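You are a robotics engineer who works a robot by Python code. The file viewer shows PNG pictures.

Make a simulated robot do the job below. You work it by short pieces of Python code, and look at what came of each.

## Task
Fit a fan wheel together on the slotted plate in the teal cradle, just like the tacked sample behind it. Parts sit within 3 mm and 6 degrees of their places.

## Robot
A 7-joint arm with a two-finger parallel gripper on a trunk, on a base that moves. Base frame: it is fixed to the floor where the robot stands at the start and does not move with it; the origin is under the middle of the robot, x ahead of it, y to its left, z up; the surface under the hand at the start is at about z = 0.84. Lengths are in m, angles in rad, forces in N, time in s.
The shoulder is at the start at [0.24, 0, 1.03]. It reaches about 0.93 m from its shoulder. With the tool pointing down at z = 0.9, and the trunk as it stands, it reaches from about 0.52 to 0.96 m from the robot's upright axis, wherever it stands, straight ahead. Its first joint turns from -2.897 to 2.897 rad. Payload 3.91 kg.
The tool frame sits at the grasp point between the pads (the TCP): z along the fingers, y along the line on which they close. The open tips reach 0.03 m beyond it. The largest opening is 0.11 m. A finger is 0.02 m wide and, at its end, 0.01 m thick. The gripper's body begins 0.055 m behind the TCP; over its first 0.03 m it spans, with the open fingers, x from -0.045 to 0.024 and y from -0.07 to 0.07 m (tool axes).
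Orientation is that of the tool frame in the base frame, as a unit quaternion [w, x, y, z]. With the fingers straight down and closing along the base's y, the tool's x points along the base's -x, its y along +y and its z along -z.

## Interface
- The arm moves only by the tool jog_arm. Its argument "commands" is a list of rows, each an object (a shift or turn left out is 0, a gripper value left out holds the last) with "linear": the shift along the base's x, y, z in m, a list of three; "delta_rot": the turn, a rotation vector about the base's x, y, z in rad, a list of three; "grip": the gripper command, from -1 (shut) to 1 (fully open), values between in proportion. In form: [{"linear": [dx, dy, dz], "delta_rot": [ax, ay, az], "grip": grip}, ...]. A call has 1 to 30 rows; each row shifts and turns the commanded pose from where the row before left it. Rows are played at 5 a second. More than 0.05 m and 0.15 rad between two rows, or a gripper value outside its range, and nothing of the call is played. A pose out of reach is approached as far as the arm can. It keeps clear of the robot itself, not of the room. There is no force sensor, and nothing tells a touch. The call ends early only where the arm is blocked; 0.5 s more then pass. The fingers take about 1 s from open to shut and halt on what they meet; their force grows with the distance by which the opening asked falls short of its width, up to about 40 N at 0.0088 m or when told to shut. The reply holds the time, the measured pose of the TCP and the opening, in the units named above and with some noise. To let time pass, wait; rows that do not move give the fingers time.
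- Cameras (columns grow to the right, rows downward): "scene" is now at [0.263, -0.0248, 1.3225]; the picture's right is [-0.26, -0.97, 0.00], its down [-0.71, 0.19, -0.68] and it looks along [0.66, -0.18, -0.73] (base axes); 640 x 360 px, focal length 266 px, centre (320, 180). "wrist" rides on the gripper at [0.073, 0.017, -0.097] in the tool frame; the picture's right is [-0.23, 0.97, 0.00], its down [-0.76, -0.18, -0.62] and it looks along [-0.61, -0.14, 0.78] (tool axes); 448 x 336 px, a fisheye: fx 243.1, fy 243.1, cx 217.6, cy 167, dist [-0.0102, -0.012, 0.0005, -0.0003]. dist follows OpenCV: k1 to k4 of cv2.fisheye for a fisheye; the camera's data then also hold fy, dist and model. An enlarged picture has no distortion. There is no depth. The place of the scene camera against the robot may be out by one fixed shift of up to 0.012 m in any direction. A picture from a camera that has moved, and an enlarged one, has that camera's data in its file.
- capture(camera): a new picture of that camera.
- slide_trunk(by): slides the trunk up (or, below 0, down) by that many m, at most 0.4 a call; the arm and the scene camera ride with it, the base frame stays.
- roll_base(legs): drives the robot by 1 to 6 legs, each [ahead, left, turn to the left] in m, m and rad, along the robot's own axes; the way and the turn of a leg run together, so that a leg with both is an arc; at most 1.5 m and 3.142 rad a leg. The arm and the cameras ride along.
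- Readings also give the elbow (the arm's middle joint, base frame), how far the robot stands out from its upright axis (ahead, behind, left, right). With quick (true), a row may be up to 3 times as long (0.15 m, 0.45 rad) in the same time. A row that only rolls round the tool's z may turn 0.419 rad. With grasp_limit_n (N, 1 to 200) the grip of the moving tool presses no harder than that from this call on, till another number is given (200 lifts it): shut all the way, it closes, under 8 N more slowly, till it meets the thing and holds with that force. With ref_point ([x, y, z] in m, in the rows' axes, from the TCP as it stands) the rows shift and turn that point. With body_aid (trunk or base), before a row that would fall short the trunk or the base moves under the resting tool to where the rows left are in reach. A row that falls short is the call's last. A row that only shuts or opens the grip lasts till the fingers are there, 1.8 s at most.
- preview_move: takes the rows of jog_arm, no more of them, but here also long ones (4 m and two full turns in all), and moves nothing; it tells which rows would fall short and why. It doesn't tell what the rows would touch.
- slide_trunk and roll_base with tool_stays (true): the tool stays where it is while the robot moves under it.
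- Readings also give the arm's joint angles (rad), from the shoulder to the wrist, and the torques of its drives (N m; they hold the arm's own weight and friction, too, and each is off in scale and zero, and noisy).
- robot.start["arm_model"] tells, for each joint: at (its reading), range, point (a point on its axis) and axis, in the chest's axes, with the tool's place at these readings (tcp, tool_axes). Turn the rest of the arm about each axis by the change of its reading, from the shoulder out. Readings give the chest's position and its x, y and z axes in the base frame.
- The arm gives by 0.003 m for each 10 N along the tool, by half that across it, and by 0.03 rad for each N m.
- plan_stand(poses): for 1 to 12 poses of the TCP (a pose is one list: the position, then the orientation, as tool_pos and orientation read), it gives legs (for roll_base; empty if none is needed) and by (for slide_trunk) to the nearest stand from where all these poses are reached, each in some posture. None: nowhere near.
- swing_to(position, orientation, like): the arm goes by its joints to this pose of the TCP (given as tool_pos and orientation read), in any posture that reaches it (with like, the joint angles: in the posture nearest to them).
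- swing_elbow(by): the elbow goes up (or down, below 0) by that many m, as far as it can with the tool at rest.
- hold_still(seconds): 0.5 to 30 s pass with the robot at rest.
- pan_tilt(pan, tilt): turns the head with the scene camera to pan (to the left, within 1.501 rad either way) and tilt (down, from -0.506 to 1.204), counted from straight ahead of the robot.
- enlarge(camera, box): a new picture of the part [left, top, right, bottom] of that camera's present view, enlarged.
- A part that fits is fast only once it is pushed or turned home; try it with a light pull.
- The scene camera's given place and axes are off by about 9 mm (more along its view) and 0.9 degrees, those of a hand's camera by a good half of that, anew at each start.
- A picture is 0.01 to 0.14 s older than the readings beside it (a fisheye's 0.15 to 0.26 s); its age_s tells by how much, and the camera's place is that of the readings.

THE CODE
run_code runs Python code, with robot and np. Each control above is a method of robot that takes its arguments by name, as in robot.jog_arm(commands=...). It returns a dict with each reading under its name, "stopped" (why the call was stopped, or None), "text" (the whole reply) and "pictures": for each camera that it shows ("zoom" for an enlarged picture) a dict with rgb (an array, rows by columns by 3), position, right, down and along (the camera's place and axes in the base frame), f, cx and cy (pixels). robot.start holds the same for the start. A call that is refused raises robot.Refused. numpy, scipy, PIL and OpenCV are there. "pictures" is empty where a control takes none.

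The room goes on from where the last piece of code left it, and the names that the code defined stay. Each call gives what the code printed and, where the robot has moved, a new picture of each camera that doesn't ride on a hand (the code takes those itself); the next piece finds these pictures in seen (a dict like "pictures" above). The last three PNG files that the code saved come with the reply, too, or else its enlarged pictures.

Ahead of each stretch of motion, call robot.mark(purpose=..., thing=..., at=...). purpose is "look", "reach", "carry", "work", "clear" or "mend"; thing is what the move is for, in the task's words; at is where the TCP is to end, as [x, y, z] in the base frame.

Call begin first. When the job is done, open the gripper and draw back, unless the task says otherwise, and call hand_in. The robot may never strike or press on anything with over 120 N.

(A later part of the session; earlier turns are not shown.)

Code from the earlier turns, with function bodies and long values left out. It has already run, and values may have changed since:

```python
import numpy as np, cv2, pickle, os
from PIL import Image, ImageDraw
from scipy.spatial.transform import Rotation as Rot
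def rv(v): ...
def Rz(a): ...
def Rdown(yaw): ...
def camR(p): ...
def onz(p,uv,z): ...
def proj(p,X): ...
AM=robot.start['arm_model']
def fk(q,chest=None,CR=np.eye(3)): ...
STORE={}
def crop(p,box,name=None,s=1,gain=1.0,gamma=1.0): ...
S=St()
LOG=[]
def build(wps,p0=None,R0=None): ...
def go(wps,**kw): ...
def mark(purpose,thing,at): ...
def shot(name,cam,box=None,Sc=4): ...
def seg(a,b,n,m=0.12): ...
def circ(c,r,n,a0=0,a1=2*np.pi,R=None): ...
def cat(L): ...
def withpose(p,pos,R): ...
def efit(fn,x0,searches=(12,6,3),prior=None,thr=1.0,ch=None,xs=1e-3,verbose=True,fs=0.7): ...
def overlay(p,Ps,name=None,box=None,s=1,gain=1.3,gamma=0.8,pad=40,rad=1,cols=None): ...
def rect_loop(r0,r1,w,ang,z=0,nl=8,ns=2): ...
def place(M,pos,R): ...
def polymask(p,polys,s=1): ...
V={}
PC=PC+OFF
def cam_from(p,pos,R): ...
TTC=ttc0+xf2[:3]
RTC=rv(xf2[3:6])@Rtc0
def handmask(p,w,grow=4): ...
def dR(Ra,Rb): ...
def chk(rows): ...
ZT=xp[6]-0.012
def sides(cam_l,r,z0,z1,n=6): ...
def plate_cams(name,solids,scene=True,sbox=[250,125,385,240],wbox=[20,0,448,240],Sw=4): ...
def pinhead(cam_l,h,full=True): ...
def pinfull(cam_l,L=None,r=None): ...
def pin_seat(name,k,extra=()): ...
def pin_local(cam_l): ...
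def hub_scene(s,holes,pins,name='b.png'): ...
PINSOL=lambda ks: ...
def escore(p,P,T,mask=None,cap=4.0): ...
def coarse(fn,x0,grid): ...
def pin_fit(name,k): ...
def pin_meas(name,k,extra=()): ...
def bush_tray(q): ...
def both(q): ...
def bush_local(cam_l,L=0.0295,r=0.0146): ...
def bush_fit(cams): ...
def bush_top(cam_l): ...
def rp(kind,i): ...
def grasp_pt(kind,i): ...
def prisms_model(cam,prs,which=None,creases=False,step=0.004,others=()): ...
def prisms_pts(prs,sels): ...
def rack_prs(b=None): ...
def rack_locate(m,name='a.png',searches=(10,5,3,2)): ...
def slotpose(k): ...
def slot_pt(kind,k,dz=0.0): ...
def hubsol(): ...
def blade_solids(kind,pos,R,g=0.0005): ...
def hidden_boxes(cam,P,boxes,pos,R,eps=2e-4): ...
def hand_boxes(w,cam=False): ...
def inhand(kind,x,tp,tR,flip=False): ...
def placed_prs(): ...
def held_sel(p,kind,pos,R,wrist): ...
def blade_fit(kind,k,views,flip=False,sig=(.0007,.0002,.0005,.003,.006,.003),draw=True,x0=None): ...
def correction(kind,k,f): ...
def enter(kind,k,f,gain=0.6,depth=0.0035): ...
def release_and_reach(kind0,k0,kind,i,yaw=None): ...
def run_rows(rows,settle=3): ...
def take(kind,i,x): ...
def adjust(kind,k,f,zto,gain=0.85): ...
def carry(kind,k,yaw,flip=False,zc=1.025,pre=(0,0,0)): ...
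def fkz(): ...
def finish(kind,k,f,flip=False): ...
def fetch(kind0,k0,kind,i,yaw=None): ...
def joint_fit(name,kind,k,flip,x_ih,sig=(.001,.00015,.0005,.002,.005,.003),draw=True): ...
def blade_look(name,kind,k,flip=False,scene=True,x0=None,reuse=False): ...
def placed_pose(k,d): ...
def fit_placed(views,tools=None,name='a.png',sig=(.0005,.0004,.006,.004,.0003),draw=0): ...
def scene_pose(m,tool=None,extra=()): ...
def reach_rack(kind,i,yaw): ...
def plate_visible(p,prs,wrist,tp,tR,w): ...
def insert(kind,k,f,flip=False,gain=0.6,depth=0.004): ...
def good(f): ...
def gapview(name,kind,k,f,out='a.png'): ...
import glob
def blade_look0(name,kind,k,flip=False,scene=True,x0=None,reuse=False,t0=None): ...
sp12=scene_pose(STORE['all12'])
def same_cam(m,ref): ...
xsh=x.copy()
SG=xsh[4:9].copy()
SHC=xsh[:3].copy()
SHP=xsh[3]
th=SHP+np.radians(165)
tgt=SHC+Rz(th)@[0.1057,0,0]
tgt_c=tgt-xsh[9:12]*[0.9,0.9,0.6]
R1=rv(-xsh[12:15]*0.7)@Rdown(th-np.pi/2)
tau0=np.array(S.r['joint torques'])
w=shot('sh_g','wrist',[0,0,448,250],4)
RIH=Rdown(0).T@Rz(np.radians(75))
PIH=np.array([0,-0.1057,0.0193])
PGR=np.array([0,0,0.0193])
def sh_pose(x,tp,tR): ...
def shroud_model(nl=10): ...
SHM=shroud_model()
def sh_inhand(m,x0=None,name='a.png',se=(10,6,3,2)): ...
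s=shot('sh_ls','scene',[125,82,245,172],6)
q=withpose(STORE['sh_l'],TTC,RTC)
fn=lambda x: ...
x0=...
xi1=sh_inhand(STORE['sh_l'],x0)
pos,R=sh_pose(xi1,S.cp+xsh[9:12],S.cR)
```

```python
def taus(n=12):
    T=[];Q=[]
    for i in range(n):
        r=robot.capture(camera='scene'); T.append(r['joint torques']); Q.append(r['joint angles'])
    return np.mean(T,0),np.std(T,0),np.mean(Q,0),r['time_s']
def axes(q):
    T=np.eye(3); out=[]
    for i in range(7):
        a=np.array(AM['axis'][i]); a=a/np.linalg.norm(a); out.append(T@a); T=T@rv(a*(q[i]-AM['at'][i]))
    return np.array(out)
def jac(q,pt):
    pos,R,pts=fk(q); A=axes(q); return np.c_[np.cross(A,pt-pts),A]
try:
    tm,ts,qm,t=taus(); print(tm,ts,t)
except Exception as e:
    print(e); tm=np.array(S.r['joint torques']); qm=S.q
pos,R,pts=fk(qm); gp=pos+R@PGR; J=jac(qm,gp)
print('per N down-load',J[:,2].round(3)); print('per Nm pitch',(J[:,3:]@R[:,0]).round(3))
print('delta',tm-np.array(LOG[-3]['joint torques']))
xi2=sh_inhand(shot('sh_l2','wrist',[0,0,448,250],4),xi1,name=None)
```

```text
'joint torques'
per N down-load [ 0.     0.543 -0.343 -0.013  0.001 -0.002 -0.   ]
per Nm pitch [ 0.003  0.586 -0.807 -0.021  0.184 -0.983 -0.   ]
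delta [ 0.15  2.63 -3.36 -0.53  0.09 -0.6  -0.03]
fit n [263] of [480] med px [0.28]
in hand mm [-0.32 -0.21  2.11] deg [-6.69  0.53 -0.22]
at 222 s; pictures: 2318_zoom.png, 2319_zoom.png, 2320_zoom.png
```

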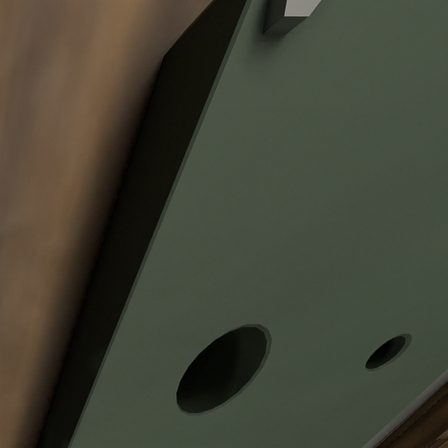

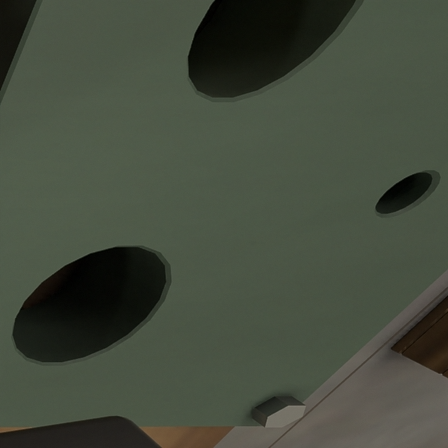

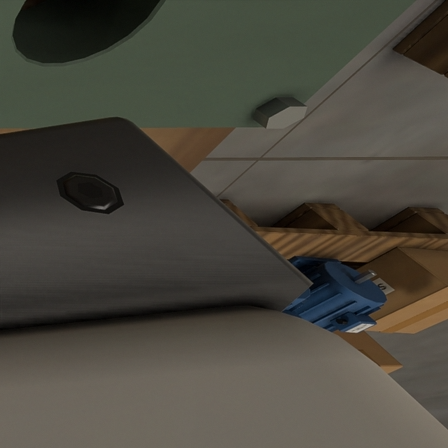

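```python
p=shot('pl_l','scene',[245,110,390,240],6); spl=scene_pose(p)
print((np.array(spl['position'])-sp12['position'])*1e3,dR(camR(spl),camR(sp12)))
s=same_cam(STORE['sh_ls'],spl); s['mask']=polymask(s,[np.array([(0,0),(440,0),(440,150),(320,160),(355,355),(330,460),(240,460),(160,330),(80,320),(30,150)],float)])
wq=withpose(STORE['sh_l2'],TTC,RTC); wq['mask']=handmask(wq,S.w)
def fn(x):
    tp,tR=S.cp+x[6:9],rv(x[9:])@S.cR
    return [(wq,)+place(SHM,*sh_pose(x[:6],np.zeros(3),np.eye(3))),(s,)+place(SHM,*sh_pose(x[:6],tp,tR))]
x=efit(fn,np.r_[xi2,xsh[9:12],0,0.007,0],(8,5,3,2),prior=lambda x:np.r_[x[6:9]/.003,x[9:]/.02],thr=.5)
print(x[:3]*1e3,np.degrees(x[3:6]),x[6:9]*1e3,np.degrees(x[9:]))
pos,R=sh_pose(x[:6],S.cp+x[6:9],rv(x[9:])@S.cR); print(pos,dR(R,Rz(SHP+np.radians(150))))
n_=Rz(np.radians(-17.2))
P=circ(pos,0.132,360,R=R)[0]-0.004*R[:,2]; L=(P-SHC)@n_
for lat in (-0.085,-0.07,0,0.07,0.085):
    i=np.argmin(np.abs(L[:,1]-lat)+(L[:,0]<0)); print(lat,L[i].round(4),'gap',(L[i,2]+0.004)*1e3)
overlay(s,fn(x)[1][1],'a.png',s=2,box=[0,0,720,540])
# battens and board
for nm,uv,z in [('bat R near top L',(864,877),.856),('bat R near top R',(935,880),.856),('bat R far top L',(1178,271),.856),('bat R far top R',(1232,272),.856),('bat L near L',(190,860),.856),('bat L near R',(258,861),.856),('bat R near bot R',(948,918),.844),('board',(1030,932),.844),('board',(141,912),.844),('board',(1310,319),.844)]:
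    X=onz(s,np.array(uv)/2,z); print(nm,((np.ravel(X)-SHC)@n_).round(4))
crop(s,[380,110,720,300],'b.png',4,1.6,0.7)
```

```text
fit n [53] of [57] med px [0.09]
[ 0.6332  0.1888 -0.1443] [-0.0035  0.0324 -0.0008]
fit n [263, 315] of [480, 480] med px [0.28, 0.29]
[-0.3168 -0.2143  2.1076] [-6.6938  0.5254 -0.2192] [ 1.5719 -0.3794 -0.6239] [0.1306 0.4018 0.1501]
[0.9609 0.1855 0.8754] [0.1149 6.8429 0.28  ]
-0.085 [ 0.0981 -0.085   0.0025] gap 6.5112570024619085
-0.07 [ 0.1089 -0.0702  0.0008] gap 4.765883720386884
0 [ 0.1291 -0.0005 -0.0039] gap 0.08284220272314086
0.07 [ 0.1094  0.0696 -0.004 ] gap -0.021211019900049637
0.085 [ 0.0987  0.0845 -0.0033] gap 0.7045513528671746
bat R near top L [-0.1013 -0.0662 -0.0042]
bat R near top R [-0.1017 -0.0821 -0.0042]
bat R far top L [ 0.1461 -0.0654 -0.0042]
bat R far top R [ 0.1461 -0.0801 -0.0042]
bat L near L [-0.1007  0.0837 -0.0042]
bat L near R [-0.1006  0.0686 -0.0042]
bat R near bot R [-0.1009 -0.0808 -0.0162]
board [-0.1048 -0.1004 -0.0162]
board [-0.105   0.0985 -0.0162]
board [ 0.1428 -0.0995 -0.0162]
at 222 s; pictures: a.png, b.png
```

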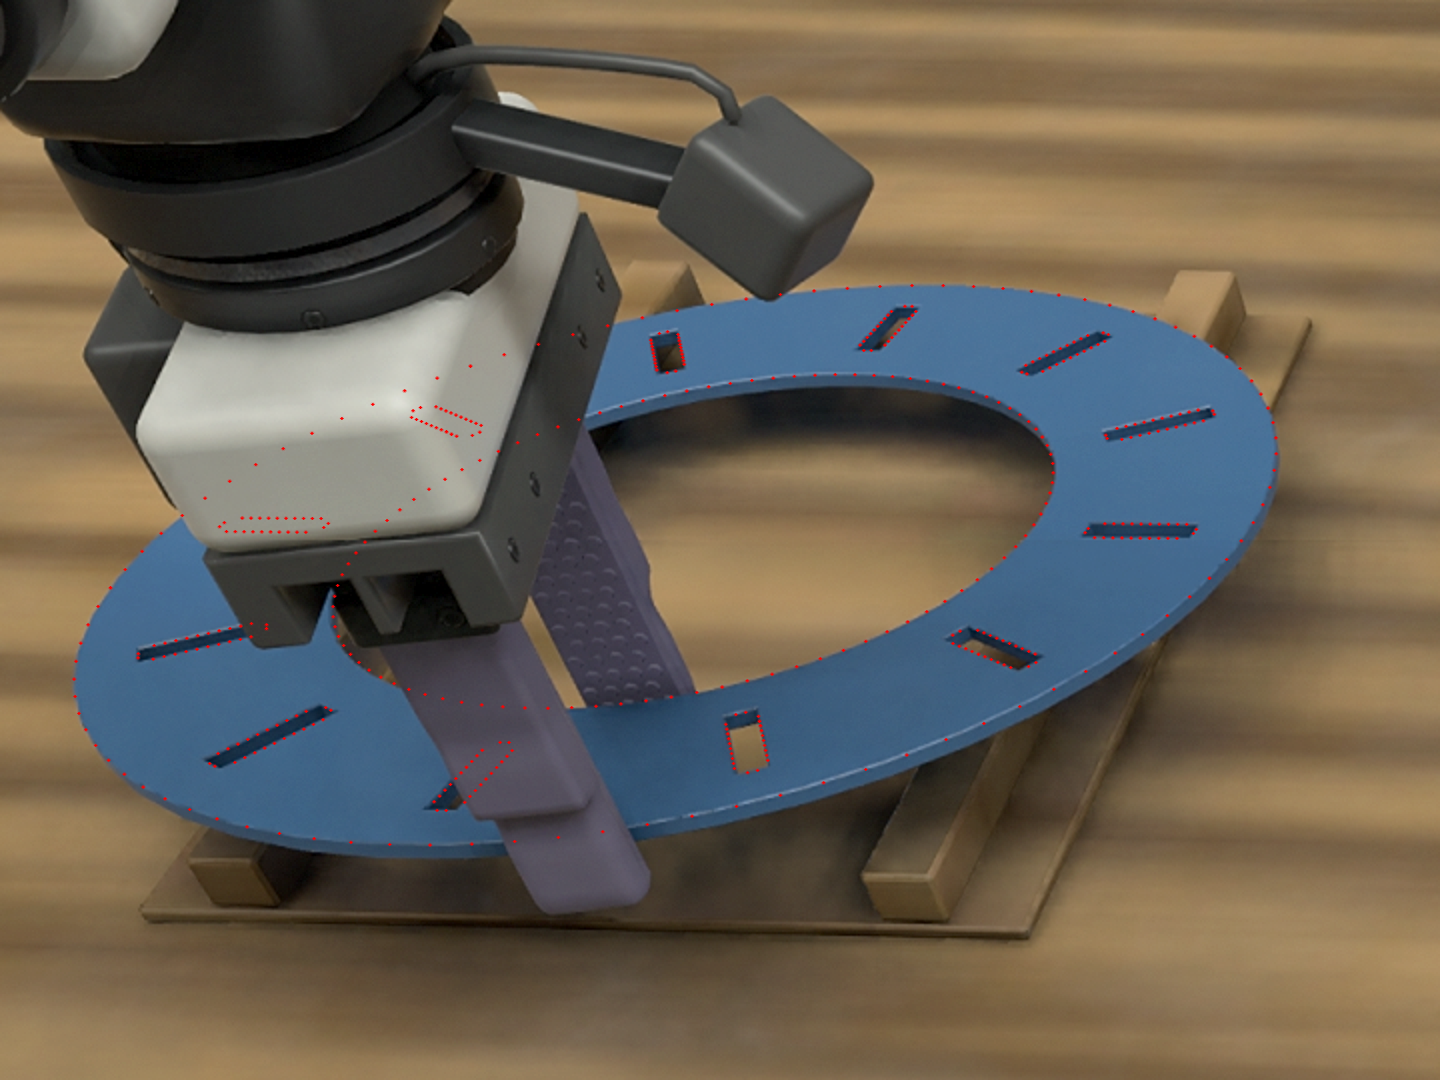

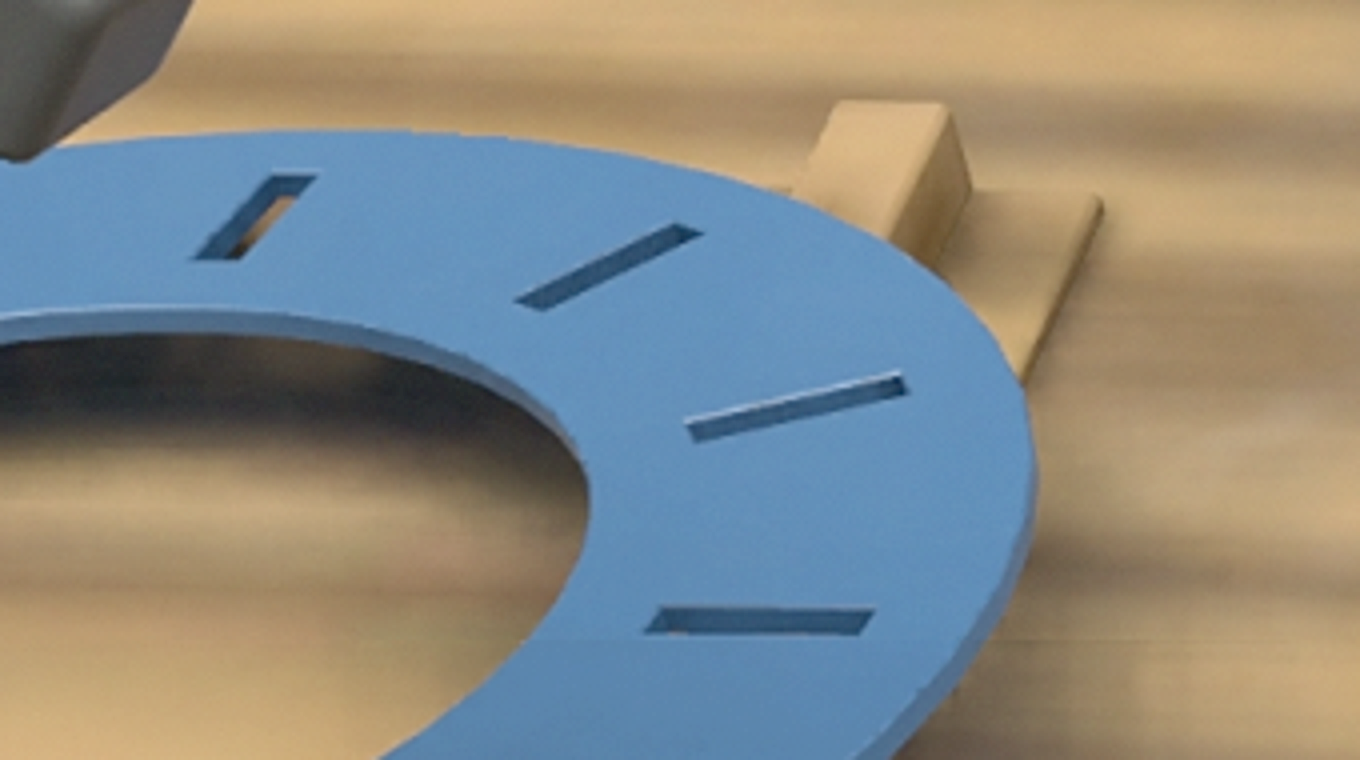

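```python
import linecache,re
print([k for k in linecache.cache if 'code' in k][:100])
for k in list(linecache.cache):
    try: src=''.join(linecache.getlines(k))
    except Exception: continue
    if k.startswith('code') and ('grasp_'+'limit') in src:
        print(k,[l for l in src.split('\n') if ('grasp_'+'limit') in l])
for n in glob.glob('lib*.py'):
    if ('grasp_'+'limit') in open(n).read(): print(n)
print(S.r['text']); print([k for k in S.r])
print([(r['time_s'],r['width']) for r in LOG if r['width']>0.0065 and abs(r['width']-0.018)>0.002])
```

```text
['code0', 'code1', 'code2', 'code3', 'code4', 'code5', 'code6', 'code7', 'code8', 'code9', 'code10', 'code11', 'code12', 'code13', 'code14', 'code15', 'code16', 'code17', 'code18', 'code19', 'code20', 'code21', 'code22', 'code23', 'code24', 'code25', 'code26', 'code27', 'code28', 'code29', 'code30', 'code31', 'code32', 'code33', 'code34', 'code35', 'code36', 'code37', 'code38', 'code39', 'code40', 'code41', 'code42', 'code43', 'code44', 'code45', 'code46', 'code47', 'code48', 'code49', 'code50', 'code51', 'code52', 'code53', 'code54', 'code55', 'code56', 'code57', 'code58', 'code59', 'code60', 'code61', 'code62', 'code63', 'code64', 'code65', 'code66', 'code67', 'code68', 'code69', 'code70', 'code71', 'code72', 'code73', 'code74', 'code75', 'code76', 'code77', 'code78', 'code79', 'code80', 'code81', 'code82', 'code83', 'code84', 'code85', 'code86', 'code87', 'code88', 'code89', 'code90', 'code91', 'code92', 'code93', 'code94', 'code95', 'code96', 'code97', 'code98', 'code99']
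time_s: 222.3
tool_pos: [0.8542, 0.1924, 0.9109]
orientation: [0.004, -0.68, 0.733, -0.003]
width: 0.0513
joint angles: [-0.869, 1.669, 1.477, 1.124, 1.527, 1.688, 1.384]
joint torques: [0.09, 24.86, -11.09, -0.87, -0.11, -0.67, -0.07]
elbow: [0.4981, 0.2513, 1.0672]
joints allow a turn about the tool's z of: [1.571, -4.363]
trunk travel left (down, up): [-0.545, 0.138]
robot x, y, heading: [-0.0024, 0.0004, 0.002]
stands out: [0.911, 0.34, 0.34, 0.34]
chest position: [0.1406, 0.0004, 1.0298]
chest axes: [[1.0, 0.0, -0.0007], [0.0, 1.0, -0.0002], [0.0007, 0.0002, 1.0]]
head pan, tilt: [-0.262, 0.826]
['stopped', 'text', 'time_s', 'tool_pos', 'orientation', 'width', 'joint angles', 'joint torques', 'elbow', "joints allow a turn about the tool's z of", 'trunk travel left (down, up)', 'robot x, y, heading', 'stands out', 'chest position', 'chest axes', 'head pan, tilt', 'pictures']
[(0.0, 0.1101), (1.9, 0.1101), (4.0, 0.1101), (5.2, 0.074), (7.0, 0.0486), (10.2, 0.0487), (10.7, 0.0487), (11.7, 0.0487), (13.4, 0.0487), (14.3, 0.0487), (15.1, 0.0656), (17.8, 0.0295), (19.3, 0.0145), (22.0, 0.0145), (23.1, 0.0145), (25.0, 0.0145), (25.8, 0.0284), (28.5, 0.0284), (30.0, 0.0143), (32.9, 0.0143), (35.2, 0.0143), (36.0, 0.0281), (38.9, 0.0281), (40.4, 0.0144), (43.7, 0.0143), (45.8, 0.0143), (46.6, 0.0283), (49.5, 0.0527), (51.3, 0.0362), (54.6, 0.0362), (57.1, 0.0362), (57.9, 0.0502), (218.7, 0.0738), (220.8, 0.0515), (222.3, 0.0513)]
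at 222 s; pictures: none, as the robot has not moved
```

```python
def frames(q):
    T=np.eye(4); out=[]
    for i in range(7):
        a=np.array(AM['axis'][i]); a=a/np.linalg.norm(a); p=np.array(AM['point'][i])
        aw=T[:3,:3]@a; pw=T[:3,:3]@p+T[:3,3]
        R=rv(a*(q[i]-AM['at'][i])); M=np.eye(4); M[:3,:3]=R; M[:3,3]=p-R@p; T=T@M; out.append((aw,pw,T.copy()))
    return out
def greg(q,j):
    F=frames(q); a,p,_=F[j]; row=[]
    for i in range(j,7):
        T=F[i][2]; o=T[:3,:3]@np.array(AM['point'][i])+T[:3,3]
        row.append(np.cross(a,o-p)[2]); row+=list(np.cross(a,T[:3,:3].T)[:,2])
    return np.array(row)
L=[r for r in LOG if 'joint torques' in r]; Q=np.array([r['joint angles'] for r in L]); TT=np.array([r['joint torques'] for r in L]); tt=np.array([r['time_s'] for r in L]); ww=np.array([r['width'] for r in L]); zz=np.array([r['tool_pos'][2] for r in L]); xy=np.array([r['tool_pos'][:2] for r in L])
hov=(np.hypot(*(xy-PC[:2]).T)<0.13)
cls=np.zeros((len(L),4))
for i in range(len(L)):
    if abs(ww[i]-0.0486)<.0004 and hov[i] and tt[i]<13.5: cls[i,0]=1
    if ww[i]<0.0065 and hov[i] and zz[i]>0.932: cls[i,1 if tt[i]<140 else 2]=1
use=((ww>0.017)&(np.abs(ww-.0486)>.0004)&(np.abs(ww-.0362)>.0004)&(tt<220))|(cls.sum(1)>0)
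print(len(L),use.sum(),cls.sum(0))
for j in (1,2,3,5):
    A=np.array([greg(q,j) for q in Q]); Jz=np.array([jac(q,fk(q)[0])[j,2] for q in Q])
    X=np.c_[A,np.ones(len(Q)),cls[:,:3]*Jz[:,None]]
    c=np.linalg.solve(X[use].T@X[use]+1e-4*np.eye(X.shape[1]),X[use].T@TT[use,j]); r=TT[:,j]-X@c
    print(j,'rms',r[use].std().round(3),'loads hub,L,S',c[-3:].round(2),'last residuals',r[-3:].round(2))
    if j==5: print(np.c_[tt,TT[:,5],r][::3].round(2).tolist())
```

```text
119 76 [ 4. 17. 17.  0.]
1 rms 0.287 loads hub,L,S [7.31 2.7  1.59] last residuals [ 0.11 -0.63  3.01]
2 rms 0.213 loads hub,L,S [7.27 2.02 1.07] last residuals [ 0.05  0.22 -3.07]
3 rms 0.211 loads hub,L,S [9.93 3.8  3.12] last residuals [ 0.06 -0.25 -0.41]
5 rms 0.066 loads hub,L,S [-0.77  1.88 -2.83] last residuals [ 0.03 -0.   -0.59]
[[0.0, -0.11, -0.01], [5.2, -0.19, -0.08], [10.7, -0.08, 0.01], [14.3, 0.09, 0.18], [19.3, -0.11, -0.0], [25.0, -0.09, 0.01], [30.0, -0.13, -0.02], [36.0, -0.06, 0.03], [43.7, -0.08, 0.04], [49.5, -0.12, -0.03], [57.1, -0.07, 0.03], [62.3, -0.15, -0.03], [67.2, -0.15, -0.04], [71.6, -0.12, 0.0], [77.7, -0.08, 0.05], [80.5, -0.12, 0.01], [90.2, -0.08, 0.07], [92.7, -0.14, 0.01], [97.9, -0.21, -0.09], [104.8, -0.22, -0.09], [109.8, -0.14, -0.02], [116.2, -0.3, -0.2], [121.0, -0.19, -0.09], [129.6, -0.1, 0.03], [132.4, -0.22, -0.09], [137.9, -0.17, -0.04], [144.4, -0.42, -0.27], [149.2, -0.15, -0.03], [157.5, -0.13, -0.03], [160.5, -0.12, -0.01], [166.7, -0.1, 0.01], [172.4, -0.19, -0.07], [177.8, -0.17, -0.06], [184.0, -0.23, -0.14], [189.3, -0.07, 0.05], [196.2, -0.11, 0.02], [199.2, -0.16, -0.03], [210.3, -0.03, 0.11], [213.2, -0.11, 0.03], [220.8, -0.09, -0.0]]
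at 222 s; pictures: none, as the robot has not moved
```

```python
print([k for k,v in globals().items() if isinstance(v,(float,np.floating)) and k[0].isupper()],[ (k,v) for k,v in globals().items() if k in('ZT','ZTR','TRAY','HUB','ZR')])
big=same_cam(shot('left1','scene',[0,70,400,290],4),spl); V['left1']=big
def topdown(p,z,a0,a1,l0,l1,res=0.0005,org=None):
    org=SHC if org is None else org
    A,Lt=np.meshgrid(np.arange(a1,a0,-res),np.arange(l1,l0,-res),indexing='ij')
    P=np.c_[A.ravel(),Lt.ravel(),0*A.ravel()]@n_.T+[org[0],org[1],z]; uv=proj(p,P).astype(np.float32)-.5
    im=cv2.remap(p['rgb'],uv[:,0].reshape(A.shape),uv[:,1].reshape(A.shape),cv2.INTER_LINEAR)
    im=np.ascontiguousarray((255*np.clip(im/255*1.4,0,1)**0.8).astype(np.uint8))
    for a in np.arange(np.ceil(a0/.05)*.05,a1,.05):
        cv2.line(im,(0,int((a1-a)/res)),(im.shape[1],int((a1-a)/res)),(255,0,0),1); cv2.putText(im,'%.2f'%a,(2,int((a1-a)/res)-2),0,.5,(255,255,0))
    for l in np.arange(np.ceil(l0/.05)*.05,l1,.05):
        cv2.line(im,(int((l1-l)/res),0),(int((l1-l)/res),im.shape[0]),(255,0,0),1); cv2.putText(im,'%.2f'%l,(int((l1-l)/res)+2,12),0,.5,(255,255,0))
    return im
Image.fromarray(topdown(big,0.87,-0.48,0.18,-0.35,0.35,0.0006)).save('a.png'); crop(big,[0,0,1600,880],'b.png',0.95,1.4,0.8)
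print(list(V.keys())[:30])
```

```text
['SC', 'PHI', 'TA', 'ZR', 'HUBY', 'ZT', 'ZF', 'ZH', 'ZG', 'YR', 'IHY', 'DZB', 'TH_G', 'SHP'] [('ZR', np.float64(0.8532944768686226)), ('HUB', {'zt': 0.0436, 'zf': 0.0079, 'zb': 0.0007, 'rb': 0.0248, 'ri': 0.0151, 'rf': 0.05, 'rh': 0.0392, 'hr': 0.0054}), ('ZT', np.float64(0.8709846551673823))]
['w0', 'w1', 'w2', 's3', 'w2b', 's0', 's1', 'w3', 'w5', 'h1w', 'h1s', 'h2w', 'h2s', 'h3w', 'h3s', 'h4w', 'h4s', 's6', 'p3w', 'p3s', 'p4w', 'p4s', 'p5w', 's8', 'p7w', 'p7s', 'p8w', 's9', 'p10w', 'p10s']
at 222 s; pictures: a.png, b.png
```

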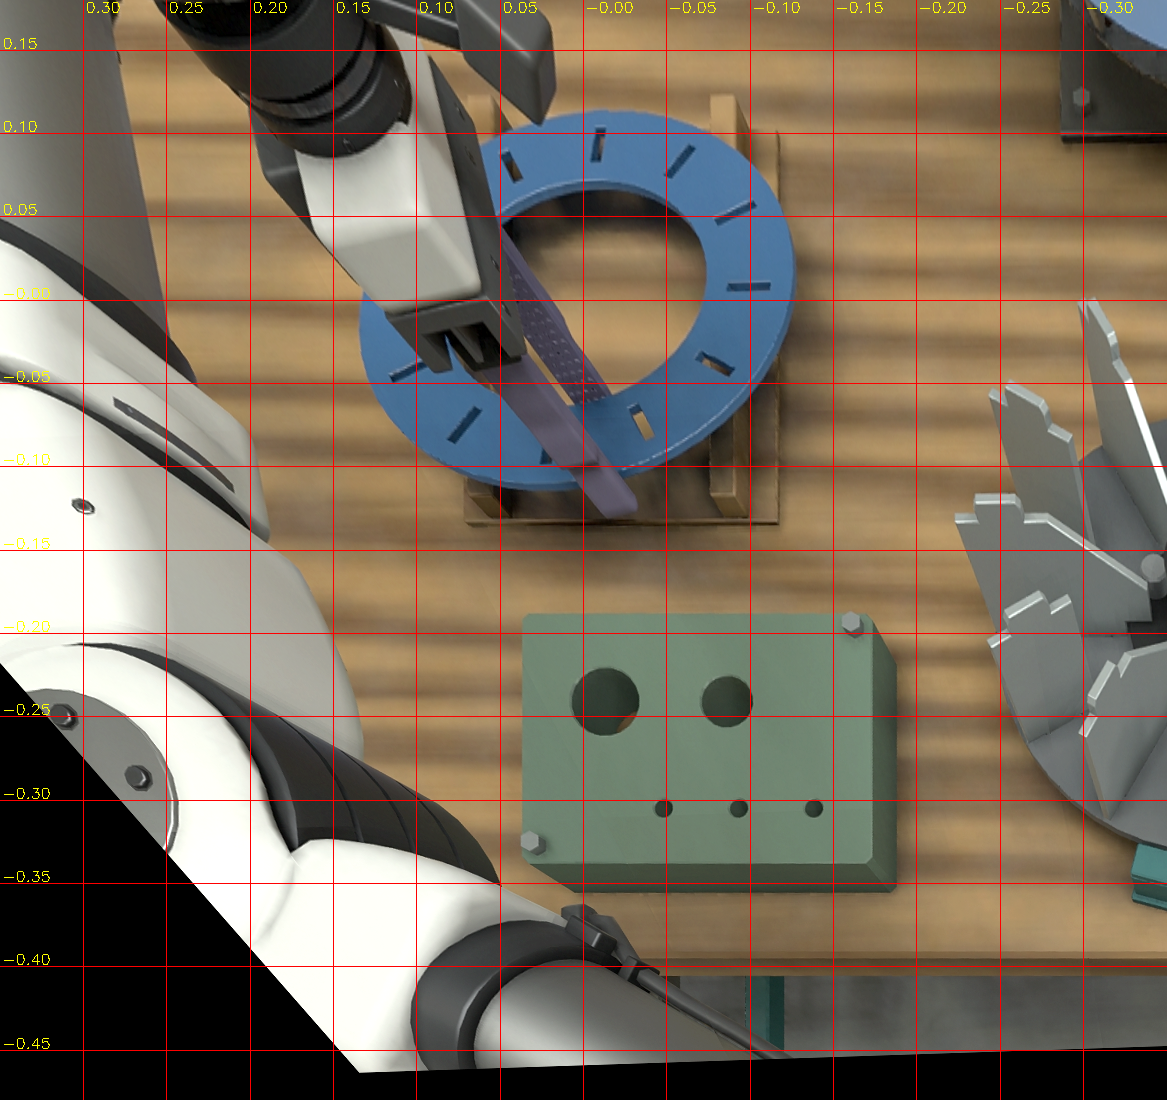

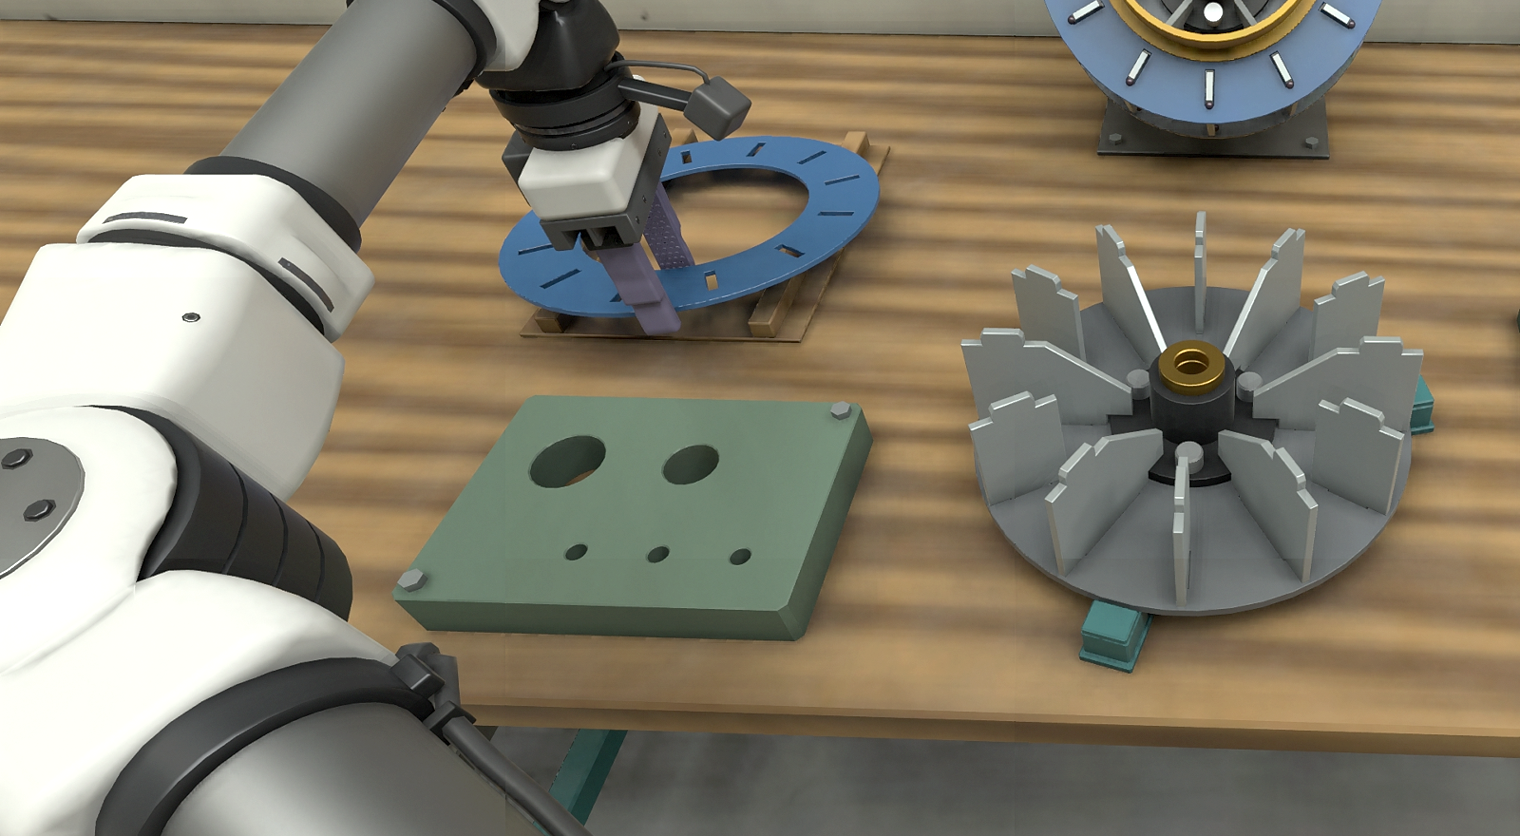

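```python
def Rslant(theta,alpha):
    """tool y points outward along theta, fingers slant outward-down by alpha (deg)"""
    th=np.radians(theta); u=np.array([np.cos(th),np.sin(th),0]); a=np.radians(alpha)
    z=u*np.sin(a)+[0,0,-np.cos(a)]; y=u*np.cos(a)+[0,0,np.sin(a)]
    return np.c_[np.cross(y,z),y,z]
def Rslant2(theta,alpha): return Rslant(theta,alpha)@np.diag([-1,-1,1])
def pv(poses,verbose=True):
    p,R=S.cp.copy(),S.cR.copy(); rows=[]
    for p1,R1 in poses:
        rows.append({'linear':[float(x) for x in p1-p],'delta_rot':[float(x) for x in Rot.from_matrix(R1@R.T).as_rotvec()]}); p,R=np.array(p1),R1
    t=robot.preview_move(commands=rows)['text']
    if verbose: print(t)
    return t
def AL(a,l,z): return np.r_[(SHC+n_@[a,l,0])[:2],z]
def dirv(t): return np.array([np.cos(np.radians(t)),np.sin(np.radians(t)),0])
print(dR(Rslant(175.7,0),S.cR))
c=AL(-0.1,0.016,0.866)
for th in (115.7,145.7,175.7,205.7):
    R=Rslant(th,37); tcp=c+dirv(th)*0.098+[0,0,0.018]
    print(th,tcp,end=' '); pv([(S.cp+n_@[-0.1,0,0],S.cR),(tcp+[0,0,0.03],Rslant(th,10)),(tcp,R)])
from scipy.optimize import least_squares as lsq
RNG=np.array(AM['range'])
def ik(p,R,q0,zel=None,chest=None):
    def r(q):
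        pp,RR,pts=fk(q,chest); o=np.r_[(pp-p)*10,Rot.from_matrix(RR@R.T).as_rotvec(),(q-q0)*1e-3]
        return o if zel is None else np.r_[o,(pts[3,2]-zel)*1]
    s=lsq(r,np.clip(q0,RNG[:,0]+.01,RNG[:,1]-.01),bounds=(RNG[:,0],RNG[:,1])); return s.x,np.linalg.norm(s.fun[:6]),fk(s.x,chest)[2][3]
for th in (115.7,145.7,175.7,205.7):
    for zel in (1.07,1.15,1.22):
        print(th,zel,*[np.round(v,2) for v in ik(c+dirv(th)*0.098+[0,0,0.018],Rslant(th,37),S.q,zel)])
for th in (27.8,57.8,87.8,117.8,147.8,177.8,207.8,237.8,267.8):
    for zel in (1.12,1.22):
        print('wheel',th,zel,*[np.round(v,2) for v in ik(PC+dirv(th)*0.098+[0,0,0.083],Rslant(th,33),np.r_[-0.8,1.87,1.5,1.8,1.27,1.56,1.9-np.radians(th-90)],zel)])
```

```text
[-0.0105  0.2731  0.0865]
115.7 [0.829  0.3176 0.884 ] every row is in reach
145.7 [0.7905 0.2845 0.884 ] every row is in reach
175.7 [0.7738 0.2367 0.884 ] every row is in reach
205.7 [0.7832 0.1868 0.884 ] every row is in reach
115.7 1.07 [-0.76  1.7   1.78  0.93  1.89  1.84  2.6 ] 0.0 [0.52 0.22 1.07]
115.7 1.15 [-0.57  1.99  2.54  0.93  1.18  1.49  2.62] 0.0 [0.54 0.17 1.15]
115.7 1.22 [-0.57  2.01  2.57  0.96  1.16  1.46  2.61] 0.02 [0.54 0.17 1.16]
145.7 1.07 [-0.71  1.74  1.89  0.83  1.57  2.01  2.15] 0.0 [0.53 0.21 1.08]
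145.7 1.15 [-0.54  1.96  2.57  0.84  0.97  1.74  2.24] 0.0 [0.55 0.16 1.14]
145.7 1.22 [-0.55  1.97  2.57  0.87  0.96  1.72  2.22] 0.02 [0.54 0.16 1.14]
175.7 1.07 [-0.64  1.82  2.19  0.76  1.01  2.01  1.69] 0.0 [0.54 0.19 1.1 ]
175.7 1.15 [-0.54  1.93  2.57  0.77  0.7   1.9   1.78] 0.01 [0.55 0.16 1.13]
175.7 1.22 [-0.55  1.95  2.57  0.81  0.69  1.87  1.77] 0.03 [0.54 0.16 1.13]
205.7 1.07 [-0.68  1.77  2.03  0.74  0.82  2.01  1.1 ] 0.0 [0.54 0.2  1.08]
205.7 1.15 [-0.55  1.92  2.57  0.75  0.38  1.89  1.27] 0.01 [0.55 0.17 1.12]
205.7 1.22 [-0.56  1.94  2.57  0.79  0.38  1.86  1.27] 0.03 [0.54 0.17 1.13]
wheel 27.8 1.12 [-0.75  1.81  1.47  2.03  1.87  1.67  2.96] 0.0 [0.52 0.21 1.12]
wheel 27.8 1.22 [-0.75  2.14  1.67  2.03  1.67  1.35  2.89] 0.0 [0.49 0.18 1.22]
wheel 57.8 1.12 [-0.73  1.81  1.47  2.01  1.76  1.93  2.49] 0.0 [0.52 0.21 1.12]
wheel 57.8 1.22 [-0.73  2.14  1.68  2.01  1.54  1.61  2.46] 0.0 [0.49 0.18 1.22]
wheel 87.8 1.12 [-0.73  1.9   1.53  1.99  1.46  2.01  1.96] 0.01 [0.52 0.2  1.15]
wheel 87.8 1.22 [-0.71  2.14  1.69  1.99  1.32  1.78  2.01] 0.0 [0.49 0.17 1.22]
wheel 117.8 1.12 [-0.73  1.93  1.56  1.97  1.15  2.01  1.42] 0.01 [0.52 0.2  1.16]
wheel 117.8 1.22 [-0.71  2.14  1.71  1.97  1.04  1.83  1.52] 0.0 [0.49 0.17 1.22]
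wheel 147.8 1.12 [-0.72  1.82  1.49  1.96  0.93  1.99  0.81] 0.0 [0.52 0.2  1.12]
wheel 147.8 1.22 [-0.71  2.14  1.71  1.96  0.77  1.75  1.03] 0.0 [0.49 0.17 1.22]
wheel 177.8 1.12 [-0.74  1.82  1.49  1.96  0.77  1.76  0.33] 0.0 [0.52 0.21 1.12]
wheel 177.8 1.22 [-0.73  2.14  1.71  1.96  0.57  1.56  0.59] 0.0 [0.49 0.18 1.22]
wheel 207.8 1.12 [-0.76  1.82  1.48  1.97  0.74  1.49 -0.1 ] 0.0 [0.52 0.21 1.12]
wheel 207.8 1.22 [-0.75  2.14  1.71  1.97  0.47  1.3   0.17] 0.0 [0.49 0.18 1.22]
wheel 237.8 1.12 [-0.78  1.82  1.48  1.99  0.83  1.22 -0.57] 0.0 [0.51 0.22 1.12]
wheel 237.8 1.22 [-0.77  2.14  1.69  1.99  0.49  1.02 -0.28] 0.0 [0.48 0.19 1.22]
wheel 267.8 1.12 [-0.79  1.81  1.47  2.01  1.07  1.02 -1.12] 0.0 [0.51 0.22 1.12]
wheel 267.8 1.22 [-0.79  2.14  1.68  2.01  0.7   0.77 -0.86] 0.0 [0.48 0.19 1.22]
at 222 s; pictures: scene
```

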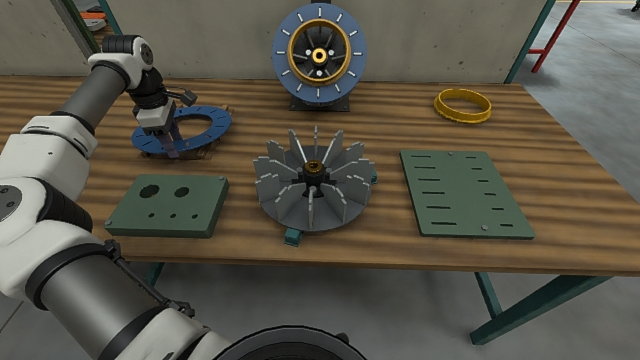

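```python
wv=cam_from(STORE['sh_w'],STORE['sh_w']['cp']+xsh[9:12],rv(xsh[12:15])@STORE['sh_w']['cR']); wv['mask']=handmask(wv,0.0738)
def fn(x):
    M=cat([circ(AL(x[0],x[1],ZT),x[2],40)+(0,),circ(AL(x[3],x[4],ZT),x[5],40)+(0,),seg(AL(x[6],-0.15,ZT),AL(x[7],0.03,ZT),40,0.02)+(0,)])
    return [(big,)+M,(wv,)+M]
xt=efit(fn,[-0.241,-0.013,0.0203,-0.241,-0.086,0.0155,-0.189,-0.189],(8,5,3),thr=.4); print(xt)
M=fn(xt); overlay(wv,M[1][1],'a.png',s=1,box=[1100,0,1792,900],gain=1.8)
# present ring and tool poses (vision)
S.tp,S.tR=S.cp+x[6:9],rv(x[9:])@S.cR; XI=x[:6].copy()
posn,Rn=sh_pose(XI,S.tp,S.tR); print('ring a,l',((posn-SHC)@n_))
ot=S.tp+S.tR@[0,S.w/2+0.005,0.03]; print('outer tip',(ot-SHC)@n_,ot[2])
def rest_pose(a0,l0,Rnow):
    af=a0+np.sqrt(0.132**2-(0.068-l0)**2); ae=-0.1895; sl=np.arctan((ZT-0.8562)/(af-ae))
    Rt=rv(n_[:,1]*sl); zb=ZT-(a0-ae)*np.tan(sl)
    yaw=np.arctan2(Rnow[1,0],Rnow[0,0]); return AL(a0,l0,zb+0.004),Rt@Rz(yaw),np.degrees(sl)
posr,Rr_,sl=rest_pose(-0.103,0.015,Rn); print(posr,sl)
dRr=Rr_@Rn.T; tp1=posr+dRr@(S.tp-posn); tR1=dRr@S.tR; print('tool',tp1,tp1-S.tp,dR(tR1,S.tR))
for wv_ in (S.w,0.059):
    for sgn in (1,-1):
        C=np.array([tp1+tR1@[xx,sgn*(wv_/2+yy),0.03] for xx in(-.01,.01) for yy in (0,.01)]); Lc=(C-SHC)@n_
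        print(wv_,sgn,'a',Lc[:,0].round(4),'z',C[:,2].round(4),'r from hole',np.hypot(Lc[:,0]-xt[0],Lc[:,1]-xt[1]).round(4))
```

```text
fit n [120, 102] of [120, 120] med px [0.77, 0.14]
[-0.2404 -0.0136  0.0202 -0.2405 -0.0864  0.0153 -0.1891 -0.1887]
ring a,l [-0.0016  0.0006  0.0151]
outer tip [-0.1338 -0.0305  0.0192] 0.8794246831172308
[0.8683 0.2293 0.8688] 4.07761927024944
tool [0.7619 0.236  0.8975] [-0.0942  0.0435 -0.0119] [ 1.0941 -2.9463 -0.1899]
0.0513 1 a [-0.2327 -0.2424 -0.2283 -0.238 ] z [0.8666 0.8661 0.8661 0.8656] r from hole [0.0116 0.0069 0.0162 0.0131]
0.0513 -1 a [-0.1827 -0.173  -0.1783 -0.1685] z [0.869  0.8695 0.8685 0.869 ] r from hole [0.061  0.071  0.0621 0.0719]
0.059 1 a [-0.2364 -0.2462 -0.232  -0.2418] z [0.8664 0.8659 0.8659 0.8654] r from hole [0.0088 0.0082 0.0143 0.0138]
0.059 -1 a [-0.179  -0.1692 -0.1745 -0.1648] z [0.8692 0.8697 0.8687 0.8692] r from hole [0.0649 0.0748 0.0658 0.0756]
at 222 s; pictures: a.png
```

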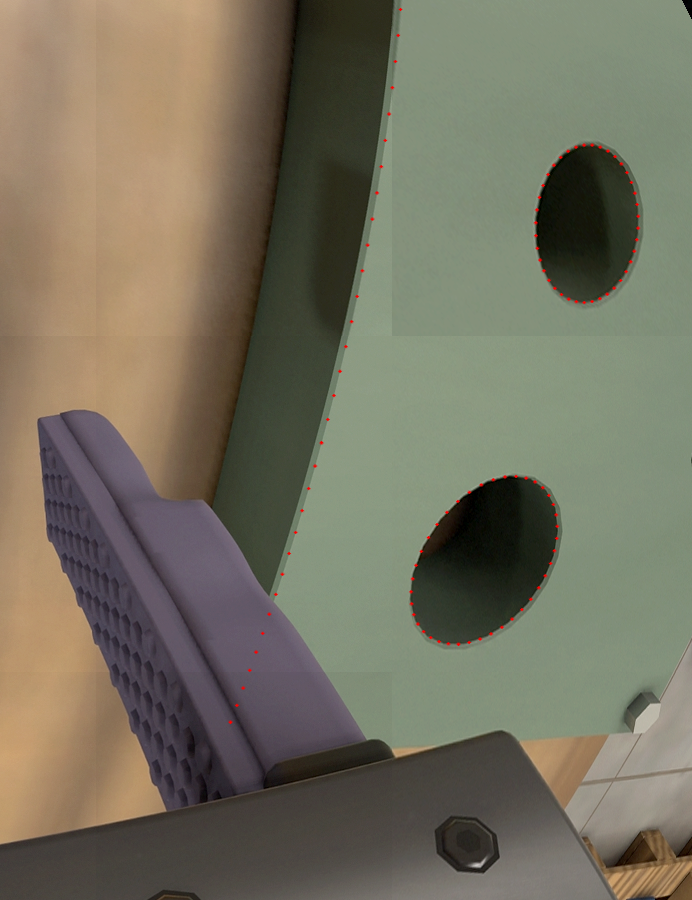

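```python
posr,Rr_,sl=rest_pose(-0.104,0.0165,Rn); dRr=Rr_@Rn.T; tp1=posr+dRr@(S.tp-posn); tR1=dRr@S.tR
d=tp1-S.tp; c0=S.cp.copy(); R0=S.cR.copy(); rr=Rot.from_matrix(dRr).as_rotvec()
def ease(n): t=np.linspace(0,1,n+1)[1:]; return t*t*(3-2*t)
wps=[dict(p=c0+d*[s_,s_,0],R=R0,n=1) for s_ in ease(10)]
wps+=[dict(p=c0+d*[1,1,s_]+[0,0,0.0003],R=rv(rr*s_)@R0,n=1) for s_ in ease(4)]
rows=build(wps)[0]; assert chk(rows)
mark('mend','blue cover ring',tp1)
run_rows(rows)
xi3=sh_inhand(shot('sh_d','wrist',[0,0,448,250],4),XI,name='a.png')
s=shot('sh_ds','scene',[100,100,260,230],6); crop(s,[0,0,960,780],'b.png',1.5,1.4,0.8)
```

```text
14 rows: every row is in reach
t 225.8 stop None pos [0.7603 0.2376 0.899 ] err_mm [ 0.5 -0.5  0.5] yaw 85.46 rot_err_deg [-0.21 -0.8   0.02] w 0.0512
   q [-1.213  1.646  1.44   1.555  1.538  1.642  1.299] tau [ -0.34  19.99 -10.39  -1.66  -0.23   0.17  -0.12] elbow [0.3986, 0.3229, 1.0549] chest [0.1393, -0.0003, 1.0225] base [-0.0024, 0.0004, 0.002]
fit n [266] of [480] med px [0.3]
in hand mm [-0.34 -0.39  2.58] deg [-7.8   0.05 -0.25]
at 226 s; pictures: scene, a.png, b.png
```

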